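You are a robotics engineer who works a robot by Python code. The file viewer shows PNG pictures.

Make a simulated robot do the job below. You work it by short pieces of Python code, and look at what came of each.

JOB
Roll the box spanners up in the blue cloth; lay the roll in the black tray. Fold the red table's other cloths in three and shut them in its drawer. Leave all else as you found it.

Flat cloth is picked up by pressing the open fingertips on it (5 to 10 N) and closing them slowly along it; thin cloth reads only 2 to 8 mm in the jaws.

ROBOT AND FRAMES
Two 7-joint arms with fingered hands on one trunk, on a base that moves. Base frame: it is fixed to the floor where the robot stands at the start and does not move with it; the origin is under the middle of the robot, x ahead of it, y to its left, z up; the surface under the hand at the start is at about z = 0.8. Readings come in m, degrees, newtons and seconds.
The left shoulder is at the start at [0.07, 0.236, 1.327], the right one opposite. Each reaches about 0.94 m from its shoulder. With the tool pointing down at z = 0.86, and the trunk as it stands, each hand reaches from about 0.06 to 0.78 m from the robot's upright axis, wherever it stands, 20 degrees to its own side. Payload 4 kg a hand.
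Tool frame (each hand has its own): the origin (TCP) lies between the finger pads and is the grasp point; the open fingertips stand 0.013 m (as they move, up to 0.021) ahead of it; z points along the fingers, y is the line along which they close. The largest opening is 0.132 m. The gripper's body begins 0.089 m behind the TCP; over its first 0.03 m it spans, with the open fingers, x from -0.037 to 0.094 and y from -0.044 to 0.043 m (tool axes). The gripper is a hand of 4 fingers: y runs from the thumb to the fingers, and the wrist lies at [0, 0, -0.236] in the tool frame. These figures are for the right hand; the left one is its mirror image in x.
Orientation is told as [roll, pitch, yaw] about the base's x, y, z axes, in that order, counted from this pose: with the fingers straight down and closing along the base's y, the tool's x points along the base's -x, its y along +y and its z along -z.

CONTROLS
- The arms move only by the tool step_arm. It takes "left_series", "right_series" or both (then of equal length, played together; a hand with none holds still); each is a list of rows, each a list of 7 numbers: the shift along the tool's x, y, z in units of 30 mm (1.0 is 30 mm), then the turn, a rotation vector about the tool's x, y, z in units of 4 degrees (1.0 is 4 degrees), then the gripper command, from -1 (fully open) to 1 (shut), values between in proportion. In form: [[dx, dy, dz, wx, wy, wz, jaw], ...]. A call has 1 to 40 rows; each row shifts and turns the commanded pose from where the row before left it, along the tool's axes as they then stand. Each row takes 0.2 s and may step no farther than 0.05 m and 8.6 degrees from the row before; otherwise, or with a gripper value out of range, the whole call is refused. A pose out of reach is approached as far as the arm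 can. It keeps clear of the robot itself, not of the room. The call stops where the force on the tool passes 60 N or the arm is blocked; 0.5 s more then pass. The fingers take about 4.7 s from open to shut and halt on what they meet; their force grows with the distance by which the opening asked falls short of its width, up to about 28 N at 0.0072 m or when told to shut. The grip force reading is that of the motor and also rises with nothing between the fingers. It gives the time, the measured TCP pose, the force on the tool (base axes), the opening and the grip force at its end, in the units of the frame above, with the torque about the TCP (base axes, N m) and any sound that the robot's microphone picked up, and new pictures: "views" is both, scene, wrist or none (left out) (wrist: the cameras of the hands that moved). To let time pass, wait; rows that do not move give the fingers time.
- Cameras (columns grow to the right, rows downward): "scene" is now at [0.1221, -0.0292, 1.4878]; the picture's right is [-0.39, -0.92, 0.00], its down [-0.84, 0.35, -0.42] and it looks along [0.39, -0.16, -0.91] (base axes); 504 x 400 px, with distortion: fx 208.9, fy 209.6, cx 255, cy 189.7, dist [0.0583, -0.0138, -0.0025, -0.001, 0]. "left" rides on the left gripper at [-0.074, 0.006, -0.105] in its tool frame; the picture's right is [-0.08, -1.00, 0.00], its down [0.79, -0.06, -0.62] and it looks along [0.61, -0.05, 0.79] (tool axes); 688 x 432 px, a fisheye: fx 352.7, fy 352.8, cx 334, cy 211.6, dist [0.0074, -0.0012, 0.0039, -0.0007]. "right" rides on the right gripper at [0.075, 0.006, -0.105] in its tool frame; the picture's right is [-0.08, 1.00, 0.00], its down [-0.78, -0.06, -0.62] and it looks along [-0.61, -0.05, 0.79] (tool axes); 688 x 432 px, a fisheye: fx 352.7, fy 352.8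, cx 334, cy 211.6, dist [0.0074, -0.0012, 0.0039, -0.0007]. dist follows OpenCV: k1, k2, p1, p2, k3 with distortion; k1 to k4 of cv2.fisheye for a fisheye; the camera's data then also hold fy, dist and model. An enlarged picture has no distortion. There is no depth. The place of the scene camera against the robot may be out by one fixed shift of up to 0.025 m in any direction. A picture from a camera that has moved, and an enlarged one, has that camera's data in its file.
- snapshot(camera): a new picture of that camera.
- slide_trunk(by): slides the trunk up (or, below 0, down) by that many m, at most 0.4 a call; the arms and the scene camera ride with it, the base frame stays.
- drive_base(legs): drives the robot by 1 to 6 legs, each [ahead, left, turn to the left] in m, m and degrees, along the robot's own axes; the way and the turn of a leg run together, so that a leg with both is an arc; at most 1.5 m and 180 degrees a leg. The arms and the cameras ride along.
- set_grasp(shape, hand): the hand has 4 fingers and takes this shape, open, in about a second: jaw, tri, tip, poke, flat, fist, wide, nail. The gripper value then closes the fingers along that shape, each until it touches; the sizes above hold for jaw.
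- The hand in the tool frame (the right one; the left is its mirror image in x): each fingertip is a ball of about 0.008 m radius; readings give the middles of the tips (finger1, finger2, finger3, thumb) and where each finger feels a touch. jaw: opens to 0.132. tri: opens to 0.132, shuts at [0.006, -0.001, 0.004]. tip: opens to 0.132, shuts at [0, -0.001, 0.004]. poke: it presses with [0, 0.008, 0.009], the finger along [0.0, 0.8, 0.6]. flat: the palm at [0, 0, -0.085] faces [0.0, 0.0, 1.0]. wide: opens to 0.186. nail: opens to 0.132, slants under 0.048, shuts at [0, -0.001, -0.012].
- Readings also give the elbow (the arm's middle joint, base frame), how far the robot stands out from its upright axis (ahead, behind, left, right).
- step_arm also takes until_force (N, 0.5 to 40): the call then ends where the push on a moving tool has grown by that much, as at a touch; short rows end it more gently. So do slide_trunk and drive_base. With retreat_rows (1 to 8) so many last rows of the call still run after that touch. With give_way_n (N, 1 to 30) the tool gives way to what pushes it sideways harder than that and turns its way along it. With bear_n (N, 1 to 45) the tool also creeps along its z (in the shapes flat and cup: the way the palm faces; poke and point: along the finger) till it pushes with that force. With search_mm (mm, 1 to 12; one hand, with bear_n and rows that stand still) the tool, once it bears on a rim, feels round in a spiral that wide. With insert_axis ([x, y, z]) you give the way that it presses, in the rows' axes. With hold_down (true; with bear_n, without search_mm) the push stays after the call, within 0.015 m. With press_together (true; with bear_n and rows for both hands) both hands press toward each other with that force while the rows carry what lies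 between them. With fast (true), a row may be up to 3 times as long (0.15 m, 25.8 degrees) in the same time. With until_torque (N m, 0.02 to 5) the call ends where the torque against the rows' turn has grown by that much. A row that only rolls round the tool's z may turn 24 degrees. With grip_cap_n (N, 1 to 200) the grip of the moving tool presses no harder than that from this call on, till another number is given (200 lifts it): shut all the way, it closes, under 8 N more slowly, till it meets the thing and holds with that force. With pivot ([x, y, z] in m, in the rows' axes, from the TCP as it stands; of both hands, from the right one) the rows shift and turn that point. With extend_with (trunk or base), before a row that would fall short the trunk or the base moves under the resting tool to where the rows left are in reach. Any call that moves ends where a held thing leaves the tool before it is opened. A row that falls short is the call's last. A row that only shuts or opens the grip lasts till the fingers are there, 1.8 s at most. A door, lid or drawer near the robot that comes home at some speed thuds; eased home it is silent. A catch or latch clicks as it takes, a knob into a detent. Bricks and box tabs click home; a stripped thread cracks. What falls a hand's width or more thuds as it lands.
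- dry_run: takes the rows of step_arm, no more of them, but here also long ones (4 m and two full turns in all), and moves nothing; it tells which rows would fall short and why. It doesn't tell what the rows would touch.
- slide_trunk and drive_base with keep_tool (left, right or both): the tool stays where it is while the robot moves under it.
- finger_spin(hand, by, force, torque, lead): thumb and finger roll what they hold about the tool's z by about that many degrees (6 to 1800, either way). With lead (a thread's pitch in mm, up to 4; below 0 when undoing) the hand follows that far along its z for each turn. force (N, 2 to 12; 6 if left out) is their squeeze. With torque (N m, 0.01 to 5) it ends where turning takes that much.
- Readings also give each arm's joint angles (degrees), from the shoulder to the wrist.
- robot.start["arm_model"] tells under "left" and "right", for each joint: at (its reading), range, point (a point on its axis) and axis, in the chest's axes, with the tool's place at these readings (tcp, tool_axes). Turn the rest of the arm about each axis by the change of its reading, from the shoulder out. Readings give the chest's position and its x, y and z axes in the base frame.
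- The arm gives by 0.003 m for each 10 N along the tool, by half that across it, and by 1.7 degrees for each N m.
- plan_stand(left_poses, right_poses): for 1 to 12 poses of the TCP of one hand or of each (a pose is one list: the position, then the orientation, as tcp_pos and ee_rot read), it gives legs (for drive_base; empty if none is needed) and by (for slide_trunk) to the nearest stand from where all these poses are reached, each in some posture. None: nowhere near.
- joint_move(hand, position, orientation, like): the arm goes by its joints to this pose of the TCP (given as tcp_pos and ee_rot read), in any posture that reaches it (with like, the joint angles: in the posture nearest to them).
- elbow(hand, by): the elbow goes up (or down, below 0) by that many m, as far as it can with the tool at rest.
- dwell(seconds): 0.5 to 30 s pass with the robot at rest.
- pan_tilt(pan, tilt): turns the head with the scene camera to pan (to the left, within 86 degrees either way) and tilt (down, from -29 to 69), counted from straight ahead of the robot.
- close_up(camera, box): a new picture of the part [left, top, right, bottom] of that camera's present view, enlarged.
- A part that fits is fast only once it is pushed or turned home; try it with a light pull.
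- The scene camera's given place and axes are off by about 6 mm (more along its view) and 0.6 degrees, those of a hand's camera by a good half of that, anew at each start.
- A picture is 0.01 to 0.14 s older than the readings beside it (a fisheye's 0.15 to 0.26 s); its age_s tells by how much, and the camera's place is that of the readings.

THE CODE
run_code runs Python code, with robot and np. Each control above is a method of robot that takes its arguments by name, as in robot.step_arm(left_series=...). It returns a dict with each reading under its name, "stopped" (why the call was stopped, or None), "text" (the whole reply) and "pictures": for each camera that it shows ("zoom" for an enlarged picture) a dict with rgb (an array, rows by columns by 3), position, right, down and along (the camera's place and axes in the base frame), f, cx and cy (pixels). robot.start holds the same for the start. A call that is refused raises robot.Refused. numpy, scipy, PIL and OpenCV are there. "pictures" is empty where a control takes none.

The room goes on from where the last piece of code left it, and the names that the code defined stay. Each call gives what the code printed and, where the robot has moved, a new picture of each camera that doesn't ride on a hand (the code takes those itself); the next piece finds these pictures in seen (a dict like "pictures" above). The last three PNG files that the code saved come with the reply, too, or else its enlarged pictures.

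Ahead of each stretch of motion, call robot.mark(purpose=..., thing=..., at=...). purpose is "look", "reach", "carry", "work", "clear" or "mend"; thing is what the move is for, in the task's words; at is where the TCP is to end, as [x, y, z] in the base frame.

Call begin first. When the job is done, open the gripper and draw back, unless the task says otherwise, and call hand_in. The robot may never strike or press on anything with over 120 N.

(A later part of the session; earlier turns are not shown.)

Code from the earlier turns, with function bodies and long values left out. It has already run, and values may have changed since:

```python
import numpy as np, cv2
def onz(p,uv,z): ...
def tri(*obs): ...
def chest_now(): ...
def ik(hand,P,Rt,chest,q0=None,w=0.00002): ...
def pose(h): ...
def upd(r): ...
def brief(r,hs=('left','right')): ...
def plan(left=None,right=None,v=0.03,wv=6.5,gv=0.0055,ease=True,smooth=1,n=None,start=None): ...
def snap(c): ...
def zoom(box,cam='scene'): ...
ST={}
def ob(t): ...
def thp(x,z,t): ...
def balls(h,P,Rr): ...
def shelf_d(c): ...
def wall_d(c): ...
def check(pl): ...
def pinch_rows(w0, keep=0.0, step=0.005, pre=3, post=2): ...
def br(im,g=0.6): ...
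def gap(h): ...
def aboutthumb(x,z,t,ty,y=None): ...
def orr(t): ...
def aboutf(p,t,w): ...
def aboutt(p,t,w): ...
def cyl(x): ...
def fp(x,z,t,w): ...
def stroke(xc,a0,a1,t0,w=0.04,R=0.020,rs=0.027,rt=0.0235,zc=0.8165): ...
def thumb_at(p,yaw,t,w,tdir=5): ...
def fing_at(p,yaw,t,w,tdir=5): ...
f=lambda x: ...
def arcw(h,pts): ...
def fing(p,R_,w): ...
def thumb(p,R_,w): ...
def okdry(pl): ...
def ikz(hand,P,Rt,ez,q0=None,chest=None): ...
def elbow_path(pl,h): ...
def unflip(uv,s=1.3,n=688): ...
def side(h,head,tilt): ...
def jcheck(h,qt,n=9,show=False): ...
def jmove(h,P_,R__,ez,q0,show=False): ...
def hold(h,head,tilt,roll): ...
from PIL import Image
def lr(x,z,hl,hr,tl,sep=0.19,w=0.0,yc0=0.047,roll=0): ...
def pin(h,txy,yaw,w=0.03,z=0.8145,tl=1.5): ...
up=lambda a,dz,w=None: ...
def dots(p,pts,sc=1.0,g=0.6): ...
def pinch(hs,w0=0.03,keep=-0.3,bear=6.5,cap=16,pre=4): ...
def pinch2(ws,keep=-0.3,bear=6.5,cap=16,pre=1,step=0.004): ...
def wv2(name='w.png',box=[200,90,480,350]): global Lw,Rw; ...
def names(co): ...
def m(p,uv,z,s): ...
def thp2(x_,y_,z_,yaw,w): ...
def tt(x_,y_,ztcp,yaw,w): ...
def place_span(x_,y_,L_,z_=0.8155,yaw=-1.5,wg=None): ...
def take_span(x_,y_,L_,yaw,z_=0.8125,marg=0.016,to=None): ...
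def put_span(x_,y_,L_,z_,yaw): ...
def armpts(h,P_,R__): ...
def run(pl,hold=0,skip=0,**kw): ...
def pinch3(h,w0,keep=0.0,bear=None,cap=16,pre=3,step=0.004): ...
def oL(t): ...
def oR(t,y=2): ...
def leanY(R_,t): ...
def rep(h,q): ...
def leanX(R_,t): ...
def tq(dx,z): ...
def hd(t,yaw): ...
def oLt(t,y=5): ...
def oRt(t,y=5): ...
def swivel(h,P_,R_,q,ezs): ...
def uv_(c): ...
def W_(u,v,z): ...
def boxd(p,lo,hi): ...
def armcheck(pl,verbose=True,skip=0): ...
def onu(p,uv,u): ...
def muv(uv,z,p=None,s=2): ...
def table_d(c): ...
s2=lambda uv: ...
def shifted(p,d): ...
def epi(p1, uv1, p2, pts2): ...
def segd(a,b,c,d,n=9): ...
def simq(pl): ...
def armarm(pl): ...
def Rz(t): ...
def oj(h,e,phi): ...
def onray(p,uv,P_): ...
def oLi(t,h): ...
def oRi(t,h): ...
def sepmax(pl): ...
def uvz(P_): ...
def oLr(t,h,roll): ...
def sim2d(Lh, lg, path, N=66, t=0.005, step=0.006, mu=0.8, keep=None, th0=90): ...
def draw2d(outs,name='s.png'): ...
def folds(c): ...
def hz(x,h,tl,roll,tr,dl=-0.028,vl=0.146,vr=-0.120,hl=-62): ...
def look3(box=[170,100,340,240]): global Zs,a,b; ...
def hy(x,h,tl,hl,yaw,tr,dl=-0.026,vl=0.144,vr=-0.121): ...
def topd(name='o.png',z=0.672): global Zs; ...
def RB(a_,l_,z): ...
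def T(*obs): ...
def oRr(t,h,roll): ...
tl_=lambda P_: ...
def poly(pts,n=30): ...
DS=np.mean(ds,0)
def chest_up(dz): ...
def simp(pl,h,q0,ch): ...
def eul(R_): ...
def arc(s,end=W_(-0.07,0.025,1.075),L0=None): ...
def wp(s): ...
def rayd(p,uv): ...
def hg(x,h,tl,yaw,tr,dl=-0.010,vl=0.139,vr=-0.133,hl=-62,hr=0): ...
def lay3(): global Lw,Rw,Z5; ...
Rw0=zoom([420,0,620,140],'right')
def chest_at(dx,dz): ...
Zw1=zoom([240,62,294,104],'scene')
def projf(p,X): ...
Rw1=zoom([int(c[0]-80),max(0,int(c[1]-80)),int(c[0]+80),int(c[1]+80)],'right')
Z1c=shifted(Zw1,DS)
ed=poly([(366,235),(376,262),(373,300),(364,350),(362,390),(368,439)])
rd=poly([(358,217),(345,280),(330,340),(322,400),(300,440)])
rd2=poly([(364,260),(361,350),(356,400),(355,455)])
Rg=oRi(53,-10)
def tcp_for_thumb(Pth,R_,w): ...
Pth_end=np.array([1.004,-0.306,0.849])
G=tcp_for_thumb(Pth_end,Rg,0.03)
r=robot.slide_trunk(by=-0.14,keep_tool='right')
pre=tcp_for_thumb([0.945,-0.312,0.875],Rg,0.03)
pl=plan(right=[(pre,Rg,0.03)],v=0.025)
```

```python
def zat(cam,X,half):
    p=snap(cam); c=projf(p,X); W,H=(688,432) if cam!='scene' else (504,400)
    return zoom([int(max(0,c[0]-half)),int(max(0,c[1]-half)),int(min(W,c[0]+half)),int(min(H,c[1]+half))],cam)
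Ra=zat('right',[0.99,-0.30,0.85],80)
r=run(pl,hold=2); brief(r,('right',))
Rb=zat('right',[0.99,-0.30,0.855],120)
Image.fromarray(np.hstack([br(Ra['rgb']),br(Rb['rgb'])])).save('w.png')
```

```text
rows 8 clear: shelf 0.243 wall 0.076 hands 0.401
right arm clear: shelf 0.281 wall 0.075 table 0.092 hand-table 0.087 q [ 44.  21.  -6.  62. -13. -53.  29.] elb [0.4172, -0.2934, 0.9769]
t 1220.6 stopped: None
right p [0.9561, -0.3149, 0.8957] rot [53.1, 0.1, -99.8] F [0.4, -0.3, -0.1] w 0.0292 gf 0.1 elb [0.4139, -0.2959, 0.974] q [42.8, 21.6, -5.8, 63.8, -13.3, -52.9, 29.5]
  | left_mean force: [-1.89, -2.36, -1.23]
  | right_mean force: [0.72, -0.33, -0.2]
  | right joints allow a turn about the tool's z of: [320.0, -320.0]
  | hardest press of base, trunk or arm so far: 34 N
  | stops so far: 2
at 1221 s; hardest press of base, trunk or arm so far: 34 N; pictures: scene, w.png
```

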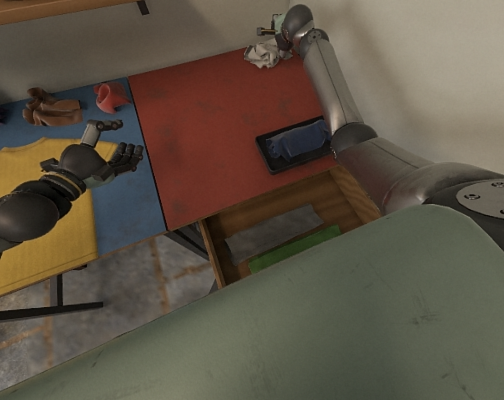

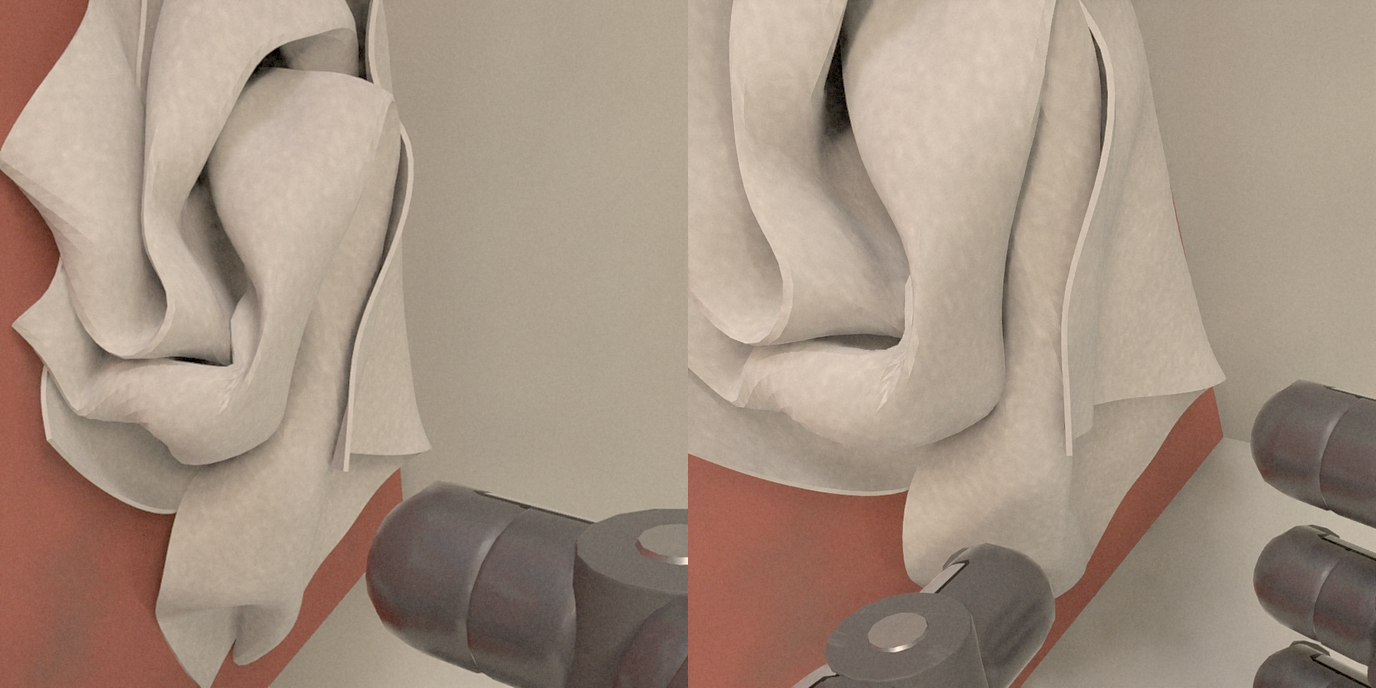

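```python
print(tri((Ra,(346,470)),(Rb,(381,456))))
print(tri((Z1c,(313,160)),(Rb,(381,456))))
print(tri((Rw1,(368,439)),(Rb,(381,456))))
print('far',tri((Ra,(430,448)),(Rb,(537,381))))
edb=poly([(392,10),(418,60),(420,150),(398,230),(380,300),(377,380),(381,456)])
for p in [(410,165),(400,235),(370,300),(352,360),(348,420)]: print('A',p,epi(Ra,p,Rb,edb))
Bb=poly([(384,440),(402,408),(440,400),(500,393),(537,381)])
for p in [(352,457),(380,455),(410,454)]: print('B',p,epi(Ra,p,Rb,Bb))
for p in [(627,300),(635,260),(640,200)]: print('Bs',p,epi(Z1c,(p[0]/2,p[1]/2),Rb,Bb))
print('right corner',tri((Ra,(208,686)),(Z1c,(895/2,440/2))))
```

```text
(array([ 0.985 , -0.3162,  0.8565]), [0.00022136188576895924, 0.00022136188576897328])
(array([ 0.9856, -0.3169,  0.856 ]), [3.321615206285667e-05, 3.3216152062854315e-05])
(array([ 0.9811, -0.3123,  0.8608]), [0.0005153779288827762, 0.0005153779288827825])
far (array([ 1.0797, -0.3576,  0.8279]), [0.00035645594839544984, 0.0003564559483954157])
A (410, 165) ([1.0146, -0.2612, 0.8583], 0.0, array([418.,  78.]))
A (400, 235) ([1.0087, -0.2731, 0.8588], 0.0, array([415., 170.]))
A (370, 300) ([1.0052, -0.2858, 0.8528], 0.0, array([393., 251.]))
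A (352, 360) ([0.9987, -0.2968, 0.8512], 0.0, array([379., 324.]))
A (348, 420) ([0.9907, -0.3069, 0.8542], 0.0, array([378., 396.]))
B (352, 457) ([0.9862, -0.3132, 0.8575], 0.0, array([384., 440.]))
B (380, 455) ([1.0507, -0.3465, 0.8271], 0.0, array([474., 396.]))
B (410, 454) ([1.066, -0.3529, 0.8284], 0.0, array([511., 390.]))
Bs (627, 300) ([1.0219, -0.3319, 0.8314], 0.0, array([412., 406.]))
Bs (635, 260) ([1.0383, -0.3399, 0.8288], 0.0, array([448., 399.]))
Bs (640, 200) ([1.0537, -0.3463, 0.8331], 0.0, array([498., 393.]))
right corner (array([ 0.9923, -0.3971,  0.7987]), [0.00015441165787373327, 0.00015441165787373162])
at 1221 s; hardest press of base, trunk or arm so far: 34 N; pictures: none, as the robot has not moved
```

```python
w=0.03
pl=plan(right=[(tcp_for_thumb([0.964,-0.315,0.851],Rg,w),Rg,w),(tcp_for_thumb([0.976,-0.315,0.845],Rg,w),Rg,w),(tcp_for_thumb([0.992,-0.312,0.844],Rg,w),Rg,w)],v=0.012)
r=run(pl,hold=2); brief(r,('right',))
Rc=zoom([220,80,460,320],'right'); Zc2=zat('scene',[0.99,-0.30,0.85],22)
Image.fromarray(np.hstack([br(Rc['rgb']),np.array(Image.fromarray(br(Zc2['rgb'])).resize((876,688)))])).save('w.png')
```

```text
rows 7 clear: shelf 0.298 wall 0.071 hands 0.478
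right arm clear: shelf 0.289 wall 0.073 table 0.119 hand-table 0.056 q [ 55.  18. -11.  38.  -8. -40.  25.] elb [0.4584, -0.2689, 1.0256]
t 1222.6 stopped: None
right p [1.0035, -0.3133, 0.865] rot [53.1, 0.0, -100.2] F [0.6, -0.3, 0.0] w 0.0292 gf 0.1 elb [0.455, -0.271, 1.02] q [53.9, 18.5, -11.2, 40.3, -7.9, -40.5, 25.6]
  | left_mean force: [-1.89, -2.33, -1.21]
  | right_mean force: [0.74, -0.28, 0.02]
  | right joints allow a turn about the tool's z of: [310.0, -320.0]
  | hardest press of base, trunk or arm so far: 34 N
  | stops so far: 2
at 1223 s; hardest press of base, trunk or arm so far: 34 N; pictures: scene, w.png
```

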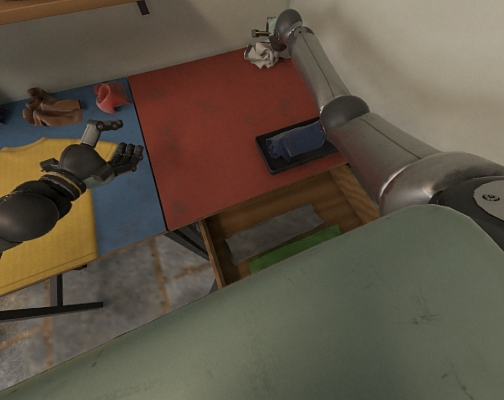

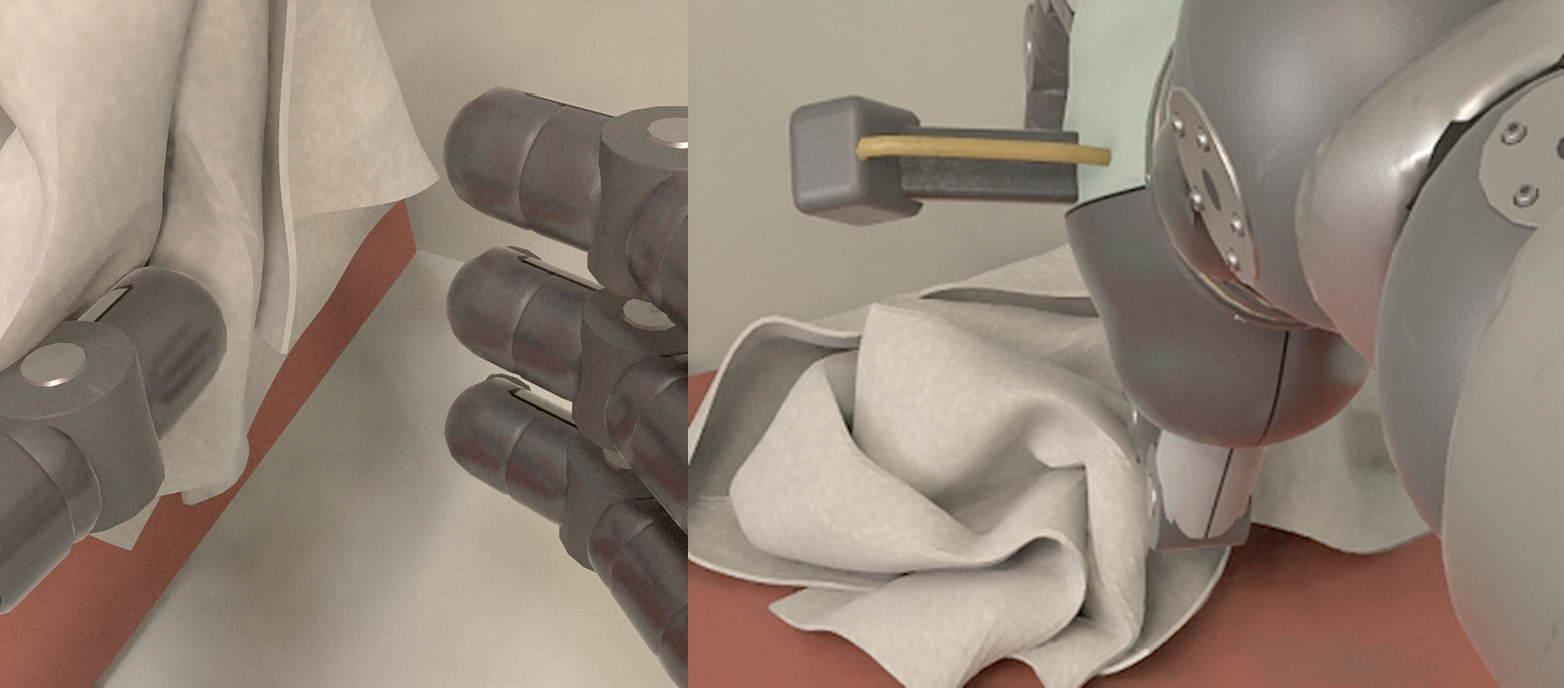

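```python
Lc=zat('left',[1.0,-0.31,0.86],40); Image.fromarray(br(Lc['rgb'])).save('l.png')
PR,RR=pose('right')
o,d=rayd(Rc,(286,353))
for s in (0.10,0.11,0.12,0.13,0.14,0.15): X=o+d*s; print(np.round(X,3),np.round((X-PR)@RR,3),np.round(projf(Lc,X)))
print(np.round(projf(Lc,PR+RR@np.array([0,-0.024,0.004]))),np.round(projf(Lc,PR+RR@np.array([0.023,0.022,0.005]))))
```

```text
[ 0.985 -0.295  0.878] [ 0.015 -0.003 -0.025] [383. 384.]
[ 0.99  -0.301  0.872] [ 0.009 -0.003 -0.017] [368. 380.]
[ 0.995 -0.308  0.867] [ 0.003 -0.004 -0.009] [354. 376.]
[ 0.999 -0.315  0.861] [-0.003 -0.005 -0.001] [340. 372.]
[ 1.004 -0.322  0.856] [-0.008 -0.006  0.007] [327. 369.]
[ 1.009 -0.329  0.85 ] [-0.014 -0.007  0.015] [314. 365.]
[276. 367.] [431. 277.]
at 1223 s; hardest press of base, trunk or arm so far: 34 N; pictures: l.png
```

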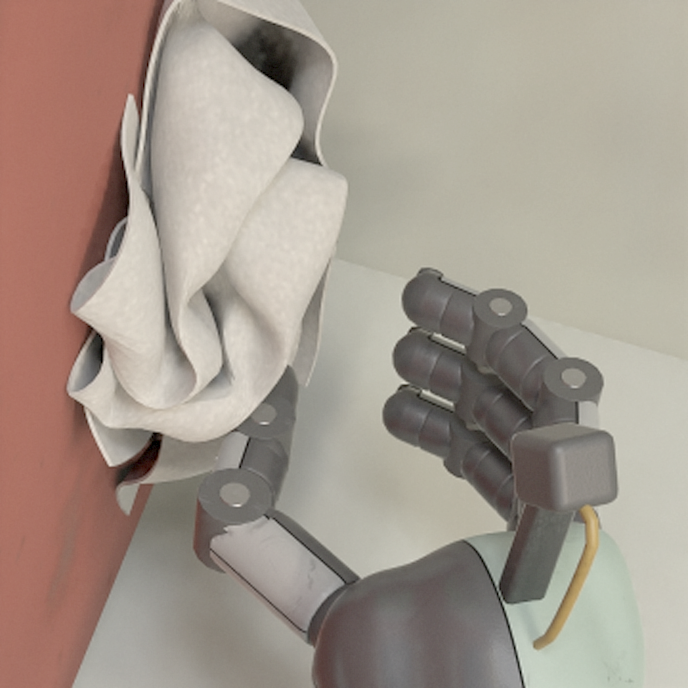

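```python
print('far fold predicted',projf(Rc,[1.0797,-0.3576,0.8279]),'seen (440,182)')
print('right corner predicted',projf(Rc,[0.9923,-0.3971,0.7987]),'seen (131,550)')
Rd=zoom([150,0,520,300],'right'); Image.fromarray(br(Rd['rgb'])).save('r.png')
print(np.round(uvz(np.array([1.08,-0.36,0.8])),3))
```

```text
far fold predicted [418.4898 213.0628] seen (440,182)
right corner predicted [135.3274 535.3643] seen (131,550)
[ 0.609 -0.283  0.8  ]
at 1223 s; hardest press of base, trunk or arm so far: 34 N; pictures: r.png
```

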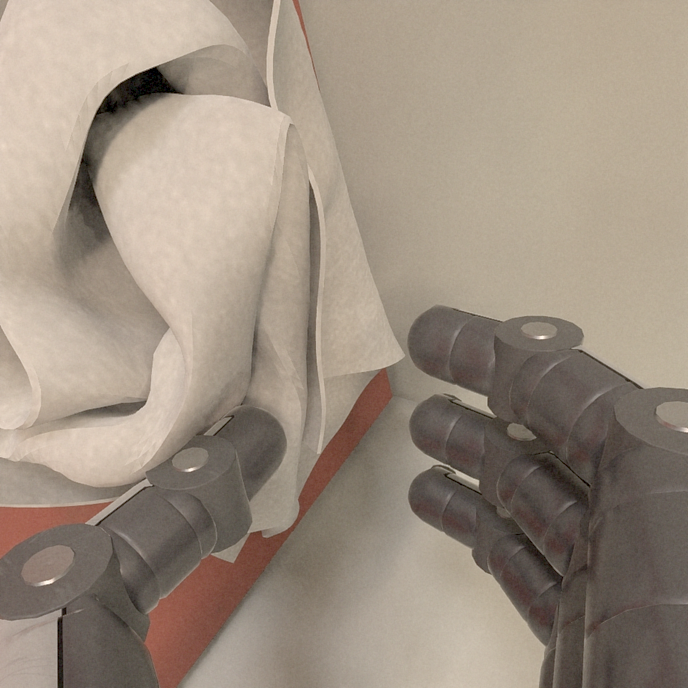

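```python
PR,RR=pose('right')
pl=plan(right=[(PR+RR@np.array([-0.011,0.004,0.008]),RR,0.03),(PR+RR@np.array([-0.011,0.008,0.016]),RR,0.03),(PR+RR@np.array([-0.010,0.019,0.021]),RR,0.03)],v=0.01)
r=run(pl,hold=2); brief(r,('right',))
Rc=zoom([220,80,460,320],'right'); Lc=zat('left',[1.0,-0.31,0.86],35)
Image.fromarray(np.hstack([br(Rc['rgb']),br(Lc['rgb'])])).save('w.png')
```

```text
rows 6 clear: shelf 0.305 wall 0.055 hands 0.493
right arm clear: shelf 0.279 wall 0.074 table 0.132 hand-table 0.054 q [ 69.  14.  -0.  10.  -0. -27.   6.] elb [0.4938, -0.2442, 1.1011]
right hand would fall short: row 6 (row 6: the arm is stretched; short by 0.005 m and 0.0 degrees; the last pose is in reach with the trunk moved by -0.05 m; with extend_with the robot looks for a place from which the rows are in reach)
right fingertips at the last pose, as now bent (base frame): [[1.051, -0.309, 0.884], [1.048, -0.332, 0.883], [1.043, -0.355, 0.884], [1.017, -0.327, 0.845]]
Traceback (most recent call last):
  File "code476", line 3, in <module>
    r=run(pl,hold=2); brief(r,('right',))
  File "code276", line 16, in run
    c=check(pl); assert min(c)>0.002,'clearance'; assert armcheck(pl,skip=skip)>0.005,'arm clearance'; assert okdry(pl),'reach'
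                                                                                                              ~~~~~^^^^
AssertionError: reach
at 1223 s; hardest press of base, trunk or arm so far: 34 N; pictures: scene
```

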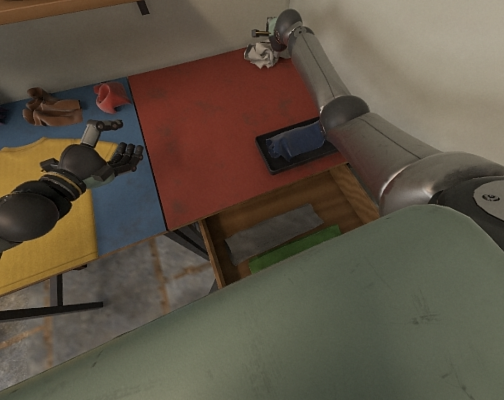

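```python
th0=PR+RR@np.array([0,-0.024,0.004]); print(th0)
ths=[th0+RR@np.array(d_) for d_ in ([-0.011,0.004,0.008],[-0.011,0.008,0.016],[-0.010,0.019,0.021],[-0.002,0.020,0.040])]
print(np.round(ths,3))
for dz in (0,-0.03,-0.05):
  for t_ in (53,62,70):
    R_=oRi(t_,-12); out=[]
    for th in ths[2:]:
        q,e,ea,el=ik('right',tcp_for_thumb(th,R_,0.022),R_,chest_at(0,dz),np.array([50,20,-10,50,0,-30,30.])); out.append((round(q[3]),round(e,4)))
    print(dz,t_,out)
```

```text
[ 0.9925 -0.3113  0.8434]
[[ 0.999 -0.324  0.842]
 [ 1.008 -0.325  0.84 ]
 [ 1.018 -0.326  0.846]
 [ 1.035 -0.321  0.835]]
0 53 [(10, np.float64(0.0033)), (10, np.float64(0.0192))]
0 62 [(29, np.float64(0.0)), (10, np.float64(0.0088))]
0 70 [(34, np.float64(0.0)), (10, np.float64(0.004))]
-0.03 53 [(21, np.float64(0.0)), (10, np.float64(0.0123))]
-0.03 62 [(36, np.float64(0.0)), (11, np.float64(0.0004))]
-0.03 70 [(41, np.float64(0.0)), (25, np.float64(0.0))]
-0.05 53 [(26, np.float64(0.0)), (10, np.float64(0.0085))]
-0.05 62 [(39, np.float64(0.0)), (24, np.float64(0.0))]
-0.05 70 [(44, np.float64(0.0)), (32, np.float64(0.0))]
at 1223 s; hardest press of base, trunk or arm so far: 34 N; pictures: none, as the robot has not moved
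```

```python
def thw(P_,t_,h_,w): R_=oRi(t_,h_); return (tcp_for_thumb(P_,R_,w),R_,w)
pl=plan(right=[thw([0.997,-0.325,0.841],55,-11,0.03),thw([1.010,-0.328,0.841],58,-12,0.03),thw([1.016,-0.327,0.852],63,-12,0.03)],v=0.009,wv=2.5)
r=run(pl,hold=2); brief(r,('right',))
Rc=zoom([220,80,460,320],'right'); Lc=zat('left',[1.0,-0.31,0.86],35)
Image.fromarray(np.hstack([br(Rc['rgb']),br(Lc['rgb'])])).save('w.png')
```

```text
rows 7 clear: shelf 0.305 wall 0.057 hands 0.493
right arm clear: shelf 0.289 wall 0.078 table 0.116 hand-table 0.051 q [ 56.  18. -14.  33.  -0. -27.  24.] elb [0.4605, -0.2636, 1.0266]
t 1225.3 stopped: None
right p [1.0226, -0.3286, 0.8751] rot [62.8, -0.2, -101.9] F [1.2, -0.4, -0.3] w 0.0292 gf 0.1 elb [0.455, -0.2681, 1.0199] q [54.1, 18.1, -13.8, 36.0, -0.4, -28.2, 24.4]
  | left_mean force: [-1.87, -2.31, -1.16]
  | right_mean force: [1.1, -0.34, -0.58]
  | right joints allow a turn about the tool's z of: [310.0, -320.0]
  | hardest press of base, trunk or arm so far: 34 N
  | stops so far: 2
at 1225 s; hardest press of base, trunk or arm so far: 34 N; pictures: scene, w.png
```

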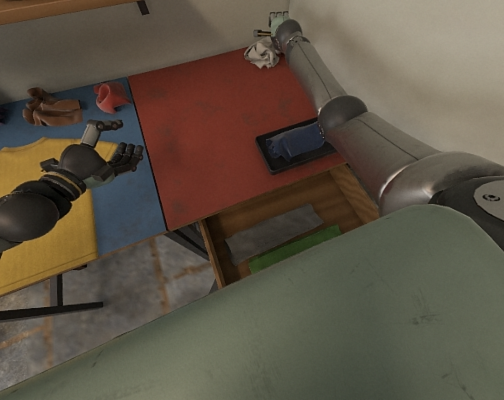

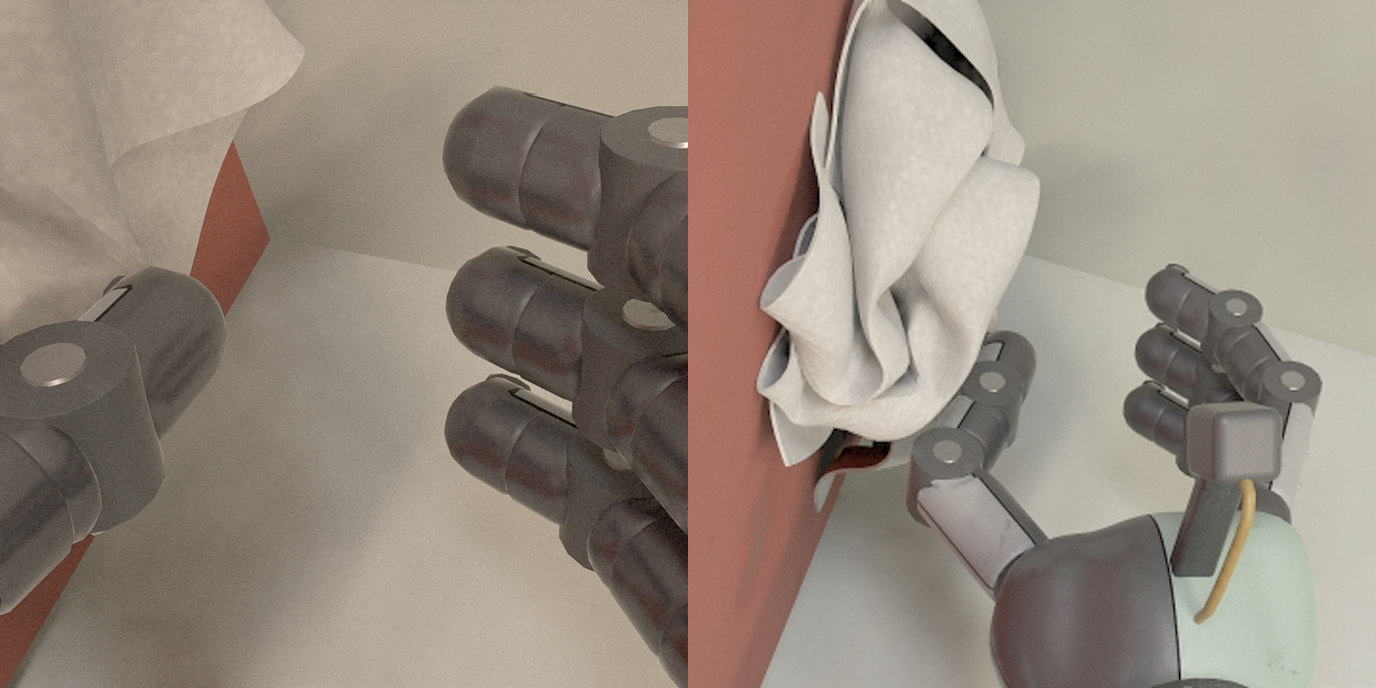

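```python
PR,RR=pose('right')
pl=plan(right=[(PR+np.array([-0.03,0.004,0.03]),oRi(60,-10),0.035),(np.array([0.915,-0.283,0.90]),oRt(48,-6),0.045)],v=0.025,wv=7)
print(np.round(elbow_path(pl,'right'),2))
robot.mark(purpose='mend',thing='white cloth',at=[0.965,-0.29,0.825])
r=run(pl,hold=2); brief(r,('right',))
Rc=zoom([170,20,510,360],'right'); Zc2=zat('scene',[0.99,-0.29,0.83],26)
Image.fromarray(np.hstack([br(Rc['rgb']),np.array(Image.fromarray(br(Zc2['rgb'])).resize((876,688)))])).save('w.png')
```

```text
[[ 0.46 -0.26  1.03]
 [ 0.43 -0.28  0.99]
 [ 0.42 -0.26  0.97]
 [ 0.42 -0.24  0.96]
 [ 0.42 -0.21  0.95]
 [ 0.41 -0.18  0.95]]
rows 17 clear: shelf 0.282 wall 0.058 hands 0.452
right arm clear: shelf 0.241 wall 0.078 table 0.094 hand-table 0.058 q [ 42.  -2.  19.  74.  19. -64.  62.] elb [0.4133, -0.1698, 0.9518]
t 1229.8 stopped: None
right p [0.9157, -0.2829, 0.9004] rot [-0.2, 48.0, 173.7] F [0.6, -0.5, 0.2] w 0.0414 gf 0.0 elb [0.411, -0.1721, 0.95] q [41.6, -1.4, 18.4, 74.9, 18.3, -64.8, 62.9]
  | left_mean force: [-1.85, -2.23, -1.32]
  | right_mean force: [0.56, -0.4, 0.2]
  | right joints allow a turn about the tool's z of: [230.0, -360.0]
  | hardest press of base, trunk or arm so far: 34 N
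  | stops so far: 2
at 1230 s; hardest press of base, trunk or arm so far: 34 N; pictures: scene, w.png
```

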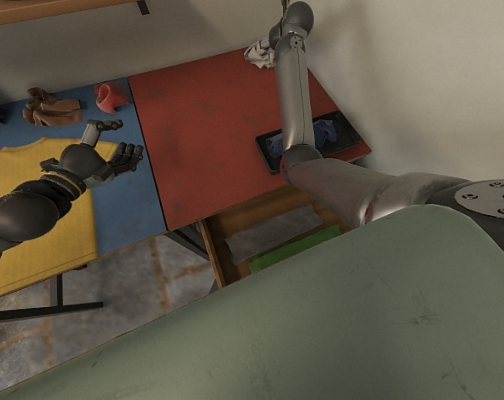

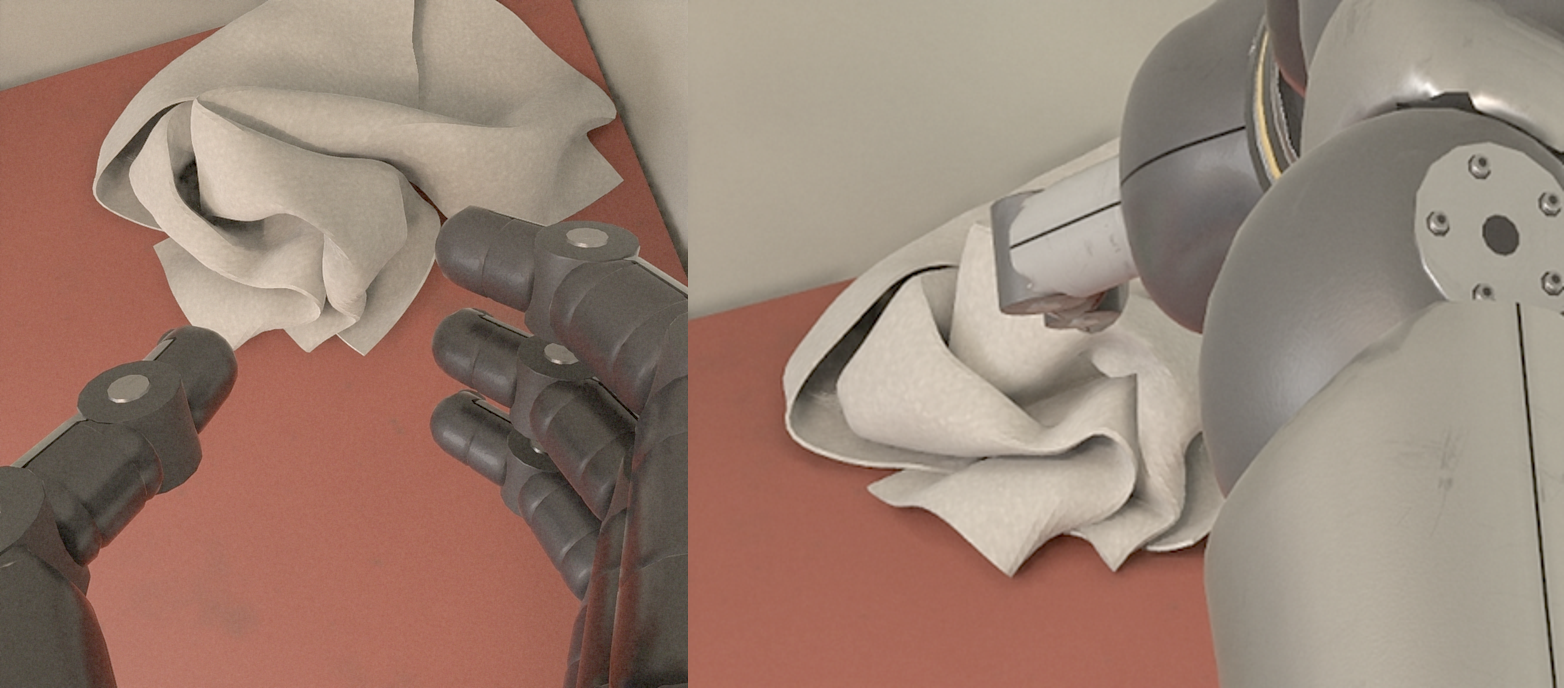

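```python
Zq=shifted(Zc2,DS); k=504/876
def zq(p): return ((p[0]-688)*k,p[1]*k)
print('tip',tri((Rc,(307,351)),(Zq,zq((1115,571)))))
print('cleft',tri((Rc,(325,236)),(Zq,zq((1137,376)))))
print('S',tri((Rc,(320,305)),(Zq,zq((1135,465)))))
print('peak',tri((Rc,(196,100)),(Zq,zq((975,224)))))
for p in [(345,290),(365,250),(385,200),(405,180),(362,355),(440,220)]:
    print(p,[np.round(onz(Rc,p,z),3).tolist() for z in (0.81,0.825,0.84)])
print('ridge end',tri((Rc,(403,178)),(Ra,(270,440))),tri((Rc,(362,355)),(Ra,(47,440))),tri((Rc,(358,315)),(Ra,(80,415))))
```

```text
tip (array([ 0.9473, -0.2743,  0.7994]), [0.000230151931447197, 0.00023015193144729435])
cleft (array([ 0.9777, -0.2888,  0.8345]), [0.00021885542585577814, 0.0002188554258557017])
S (array([ 0.9575, -0.2826,  0.8227]), [0.00014916426357662488, 0.00014916426357656012])
peak (array([ 1.0221, -0.2546,  0.8565]), [0.00020040193414111833, 0.00020040193414097115])
(345, 290) [[0.966, -0.293, 0.81], [0.961, -0.293, 0.825], [0.955, -0.292, 0.84]]
(365, 250) [[0.981, -0.303, 0.81], [0.974, -0.302, 0.825], [0.968, -0.301, 0.84]]
(385, 200) [[1.0, -0.315, 0.81], [0.992, -0.313, 0.825], [0.984, -0.311, 0.84]]
(405, 180) [[1.007, -0.324, 0.81], [0.999, -0.321, 0.825], [0.99, -0.319, 0.84]]
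(362, 355) [[0.939, -0.295, 0.81], [0.936, -0.294, 0.825], [0.932, -0.294, 0.84]]
(440, 220) [[0.988, -0.334, 0.81], [0.981, -0.331, 0.825], [0.974, -0.328, 0.84]]
ridge end (array([ 0.9997, -0.3203,  0.8253]), [0.0005875298233940133, 0.000587529823393907]) (array([ 0.9394, -0.2951,  0.81  ]), [0.00012043673488061229, 0.0001204367348806702]) (array([ 0.9563, -0.2969,  0.8052]), [0.0006228606901563399, 0.0006228606901565749])
at 1230 s; hardest press of base, trunk or arm so far: 34 N; pictures: none, as the robot has not moved
```

```python
Rg=oRt(46,-6); G=np.array([0.988,-0.296,0.830])
pl=plan(right=[(G+np.array([-0.018,0.002,0.035]),Rg,0.05),(G,Rg,0.05)],v=0.018)
robot.mark(purpose='reach',thing='white cloth',at=G.tolist())
r=run(pl,hold=0,until_force=4); brief(r,('right',))
PR,RR=pose('right')
r=run(plan(right=[(PR,RR,0.0)]),hold=4,grip_cap_n=18); brief(r,('right',)); print(gap('right'))
Rc=zoom([170,20,510,360],'right'); Image.fromarray(br(Rc['rgb'])).save('w.png')
```

```text
rows 8 clear: shelf 0.283 wall 0.087 hands 0.453
right arm clear: shelf 0.241 wall 0.099 table 0.094 hand-table 0.025 q [ 57.   5.  22.  34.  11. -43.  68.] elb [0.4689, -0.2065, 1.0288]
t 1234.5 stopped: None
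right p [0.9879, -0.2964, 0.8309] rot [0.0, 46.2, 173.9] F [0.4, -0.2, 0.5] w 0.0482 gf 0.0 elb [0.4651, -0.2031, 1.021] q [56.1, 4.1, 23.1, 37.2, 11.4, -44.4, 66.6]
  | right joints allow a turn about the tool's z of: [230.0, -360.0]
  | hardest press of base, trunk or arm so far: 34 N
  | stops so far: 2
rows 12 clear: shelf 0.308 wall 0.087 hands 0.491
right arm clear: shelf 0.254 wall 0.099 table 0.116 hand-table 0.026 q [ 57.   5.  23.  35.  11. -43.  67.] elb [0.4686, -0.2047, 1.0272]
t 1238.6 stopped: None
right p [0.9881, -0.2965, 0.8305] rot [0.0, 46.1, 173.9] F [0.6, -0.2, 0.4] w 0.0036 gf 17.8 elb [0.4649, -0.2029, 1.0219] q [56.3, 4.2, 23.1, 36.9, 11.4, -44.3, 66.6]
  | left_mean force: [-1.92, -2.23, -1.36]
  | right_mean force: [0.49, -0.22, 0.39]
  | right joints allow a turn about the tool's z of: [230.0, -360.0]
  | hardest press of base, trunk or arm so far: 34 N
  | stops so far: 2
0.0176
at 1239 s; hardest press of base, trunk or arm so far: 34 N; pictures: scene, w.png
```

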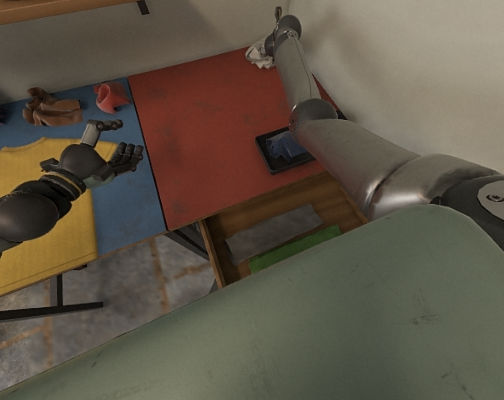

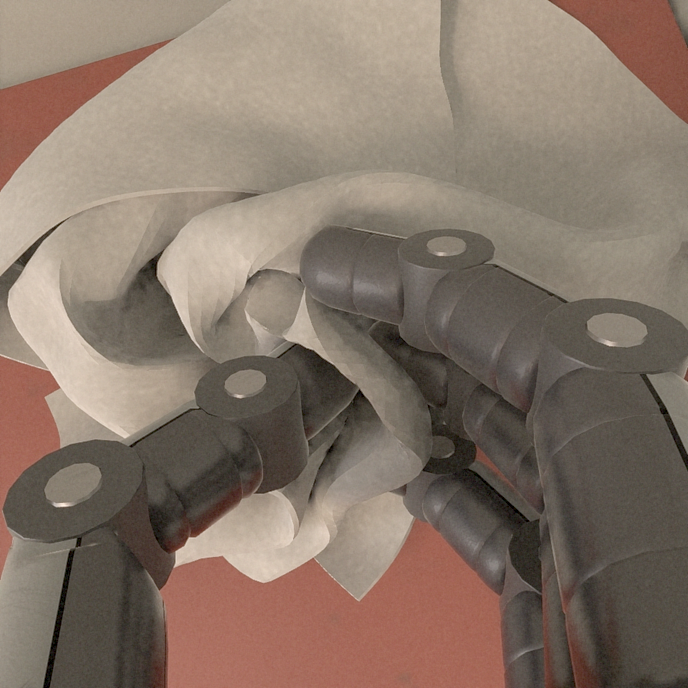

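```python
pl=plan(right=[(np.array([0.965,-0.29,0.90]),oRt(52,-5),0.0),(np.array([0.88,-0.22,1.05]),oRt(68,0),0.0),(np.array([0.77,-0.10,1.12]),oRt(82,8),0.0)],v=0.025)
print(np.round(elbow_path(pl,'right'),2))
robot.mark(purpose='carry',thing='white cloth',at=[0.48,-0.12,1.26])
r=run(pl,hold=2); brief(r,('right',)); print(gap('right'))
s=snap('scene'); a=snap('left'); b=snap('right'); Image.fromarray(np.vstack([br(a['rgb']),br(b['rgb'])])).save('w.png')
```

```text
[[ 0.47 -0.21  1.03]
 [ 0.45 -0.18  0.99]
 [ 0.42 -0.16  0.96]
 [ 0.4  -0.14  0.94]
 [ 0.38 -0.12  0.93]
 [ 0.35 -0.09  0.92]
 [ 0.31 -0.06  0.9 ]]
rows 20 clear: shelf 0.138 wall 0.087 hands 0.308
right arm clear: shelf 0.230 wall 0.099 table 0.080 hand-table 0.025 q [ 22. -22.   5. 124.   9. -62.  61.] elb [0.2944, -0.0542, 0.9008]
t 1243.3 stopped: None
right p [0.769, -0.1005, 1.1199] rot [0.8, 81.8, -170.9] F [1.1, -0.4, -1.5] w 0.0029 gf 18.0 elb [0.3038, -0.135, 0.878] q [20.5, -7.6, -1.1, 125.1, 4.7, -63.6, 79.2]
  | left_mean force: [-1.92, -2.01, -1.42]
  | right_mean force: [0.88, -0.18, -1.41]
  | right joints allow a turn about the tool's z of: [0.0, -360.0]
  | hardest press of base, trunk or arm so far: 34 N
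  | stops so far: 2
0.0176
at 1244 s; hardest press of base, trunk or arm so far: 34 N; pictures: scene, w.png
```

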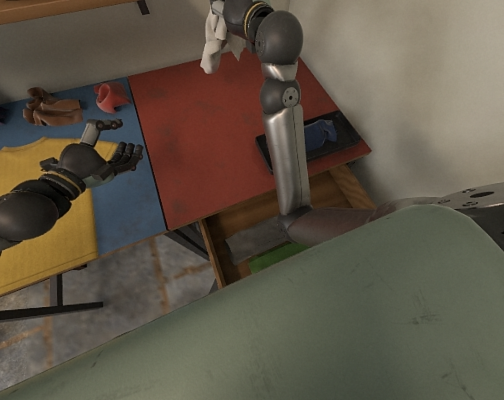

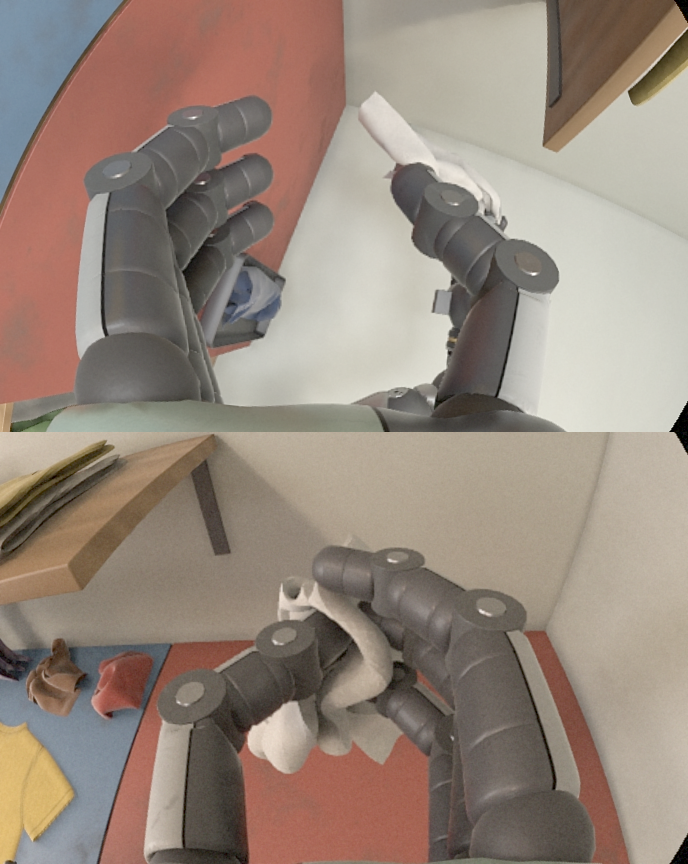

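```python
r=robot.slide_trunk(by=0.14); upd(r)
r=robot.drive_base(legs=[[-0.29,0,0]]); upd(r); brief(r); print(ST['robot x, y, heading'],gap('right'))
r=robot.dwell(seconds=1.5); upd(r)
PR,RR=pose('right')
La=zat('left',PR-np.array([0,0,0.12]),130); Zs=zoom([160,0,290,100],'scene')
Image.fromarray(br(La['rgb'])).save('l.png'); Image.fromarray(br(Zs['rgb'])).resize((1008,792)).save('z.png')
b=zoom([200,130,460,390],'right'); Image.fromarray(br(b['rgb'])).save('r.png')
```

```text
t 1249.0 stopped: None
left p [0.3135, 0.1799, 1.1004] rot [-72.1, 4.8, 59.8] F [-2.2, -2.2, -1.6] w 0.0436 gf 0.0 elb [-0.097, 0.5739, 1.2508] q [52.4, 72.1, -80.3, 133.5, 3.7, -25.1, -106.1]
right p [0.4844, -0.1261, 1.26] rot [0.8, 81.8, -170.5] F [1.0, -0.4, -1.3] w 0.0029 gf 17.9 elb [0.0191, -0.1631, 1.0179] q [20.4, -7.6, -1.2, 125.1, 4.7, -63.6, 79.3]
  | hardest press of base, trunk or arm so far: 34 N
  | stops so far: 2
[-0.2186, -0.0005, 5.7] 0.0176
at 1252 s; hardest press of base, trunk or arm so far: 34 N; pictures: scene, l.png, z.png, r.png
```

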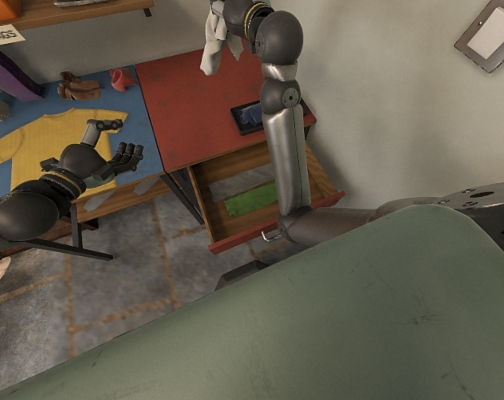

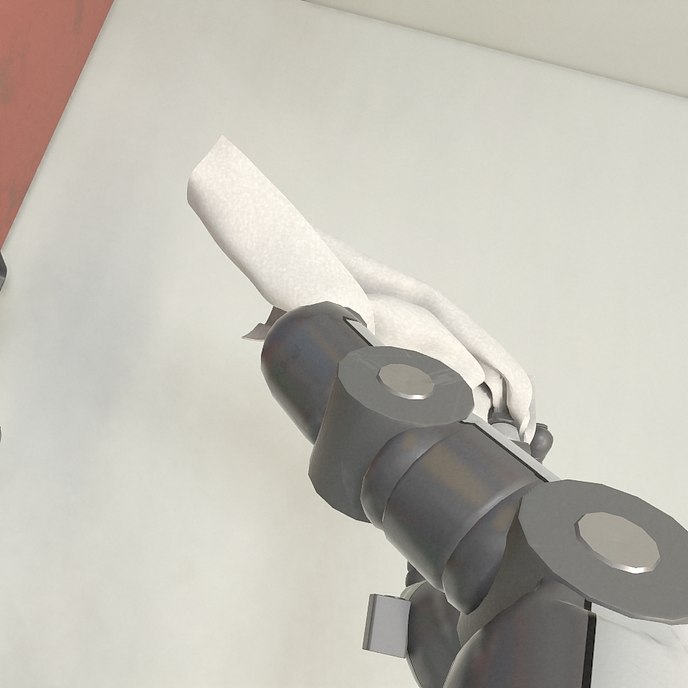

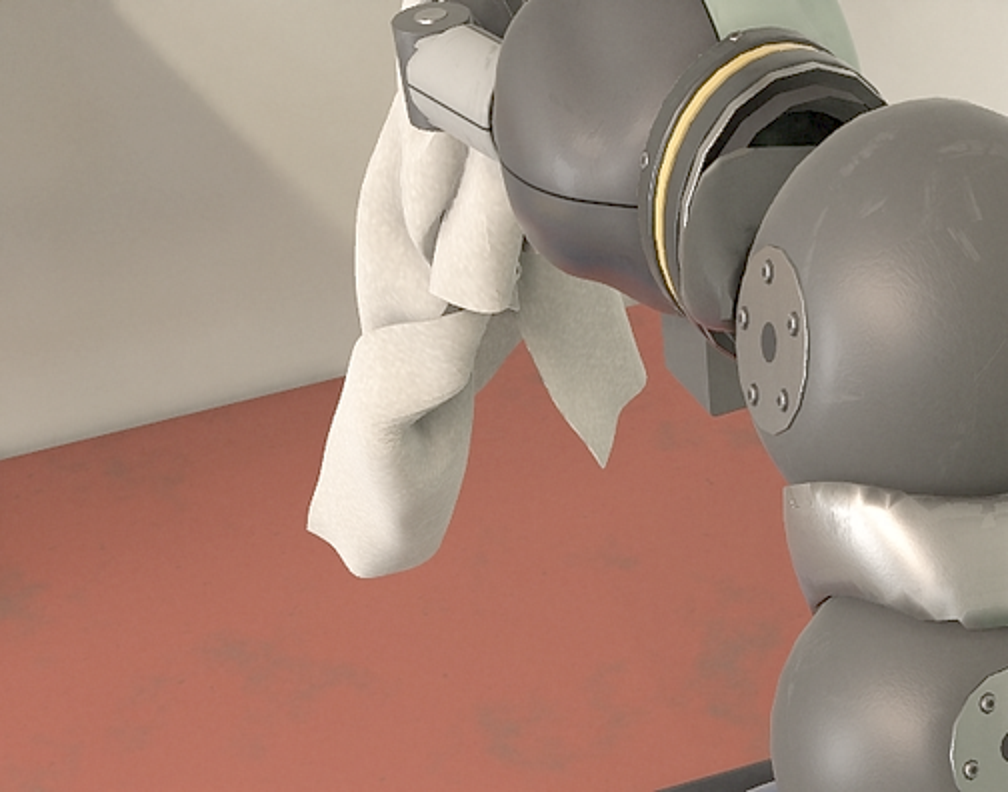

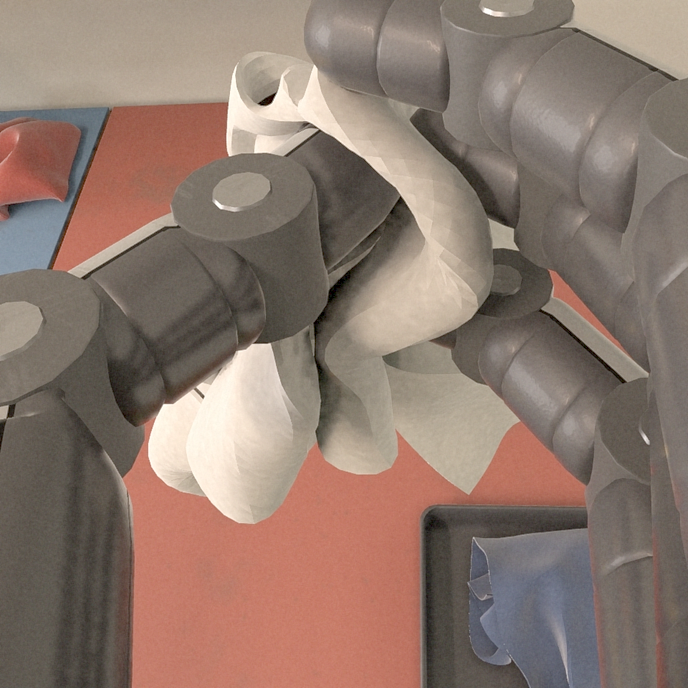

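```python
Zq=shifted(Zs,DS)
print('corner R',tri((Zq,(302,233.5)),(b,(470,493))),tri((b,(470,493)),(La,(243,338))))
print('side',tri((Zq,(323,189)),(b,(516,421))))
print('low tip',tri((Zq,(154,264)),(La,(222,136))),tri((Zq,(180,288)),(La,(188,192))))
le=poly([(470,493),(430,465),(397,428),(385,360)])
for p in [(580,437),(552,395),(525,340)]: print('left edge',p,epi(Zq,(p[0]/2,p[1]/2),b,le))
re=poly([(470,493),(497,447),(516,421)])
for p in [(612,440),(622,410)]: print('right edge',p,epi(Zq,(p[0]/2,p[1]/2),b,re))
Z6=zoom([190,15,255,80],'scene'); Image.fromarray(br(Z6['rgb'])).resize((1008,792)).save('z.png')
L6=zoom([350,80,430,190],'left'); Image.fromarray(np.clip(L6['rgb']*0.9,0,255).astype(np.uint8)).save('l.png')
```

```text
corner R (array([ 0.5077, -0.147 ,  1.0988]), [0.0017994396929798696, 0.0017994396929799292]) (array([ 0.5029, -0.1498,  1.1018]), [0.0028016576069959066, 0.0028016576069958125])
side (array([ 0.5196, -0.1636,  1.1225]), [0.002365267242903611, 0.002365267242903756])
low tip (array([ 0.5523, -0.0339,  1.0631]), [0.003441591352794561, 0.0034415913527943947]) (array([ 0.5249, -0.049 ,  1.056 ]), [0.005447848070971534, 0.00544784807097183])
left edge (580, 437) ([0.5081, -0.137, 1.1122], 0.0, array([433., 467.]))
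left edge (552, 395) ([0.5093, -0.1282, 1.1286], 0.0, array([403., 435.]))
left edge (525, 340) ([0.5216, -0.1227, 1.1416], 0.0, array([387., 374.]))
right edge (612, 440) ([0.5005, -0.148, 1.1137], 0.0006, array([470., 493.]))
right edge (622, 410) ([0.508, -0.1535, 1.1193], 0.0, array([488., 462.]))
at 1252 s; hardest press of base, trunk or arm so far: 34 N; pictures: z.png, l.png
```

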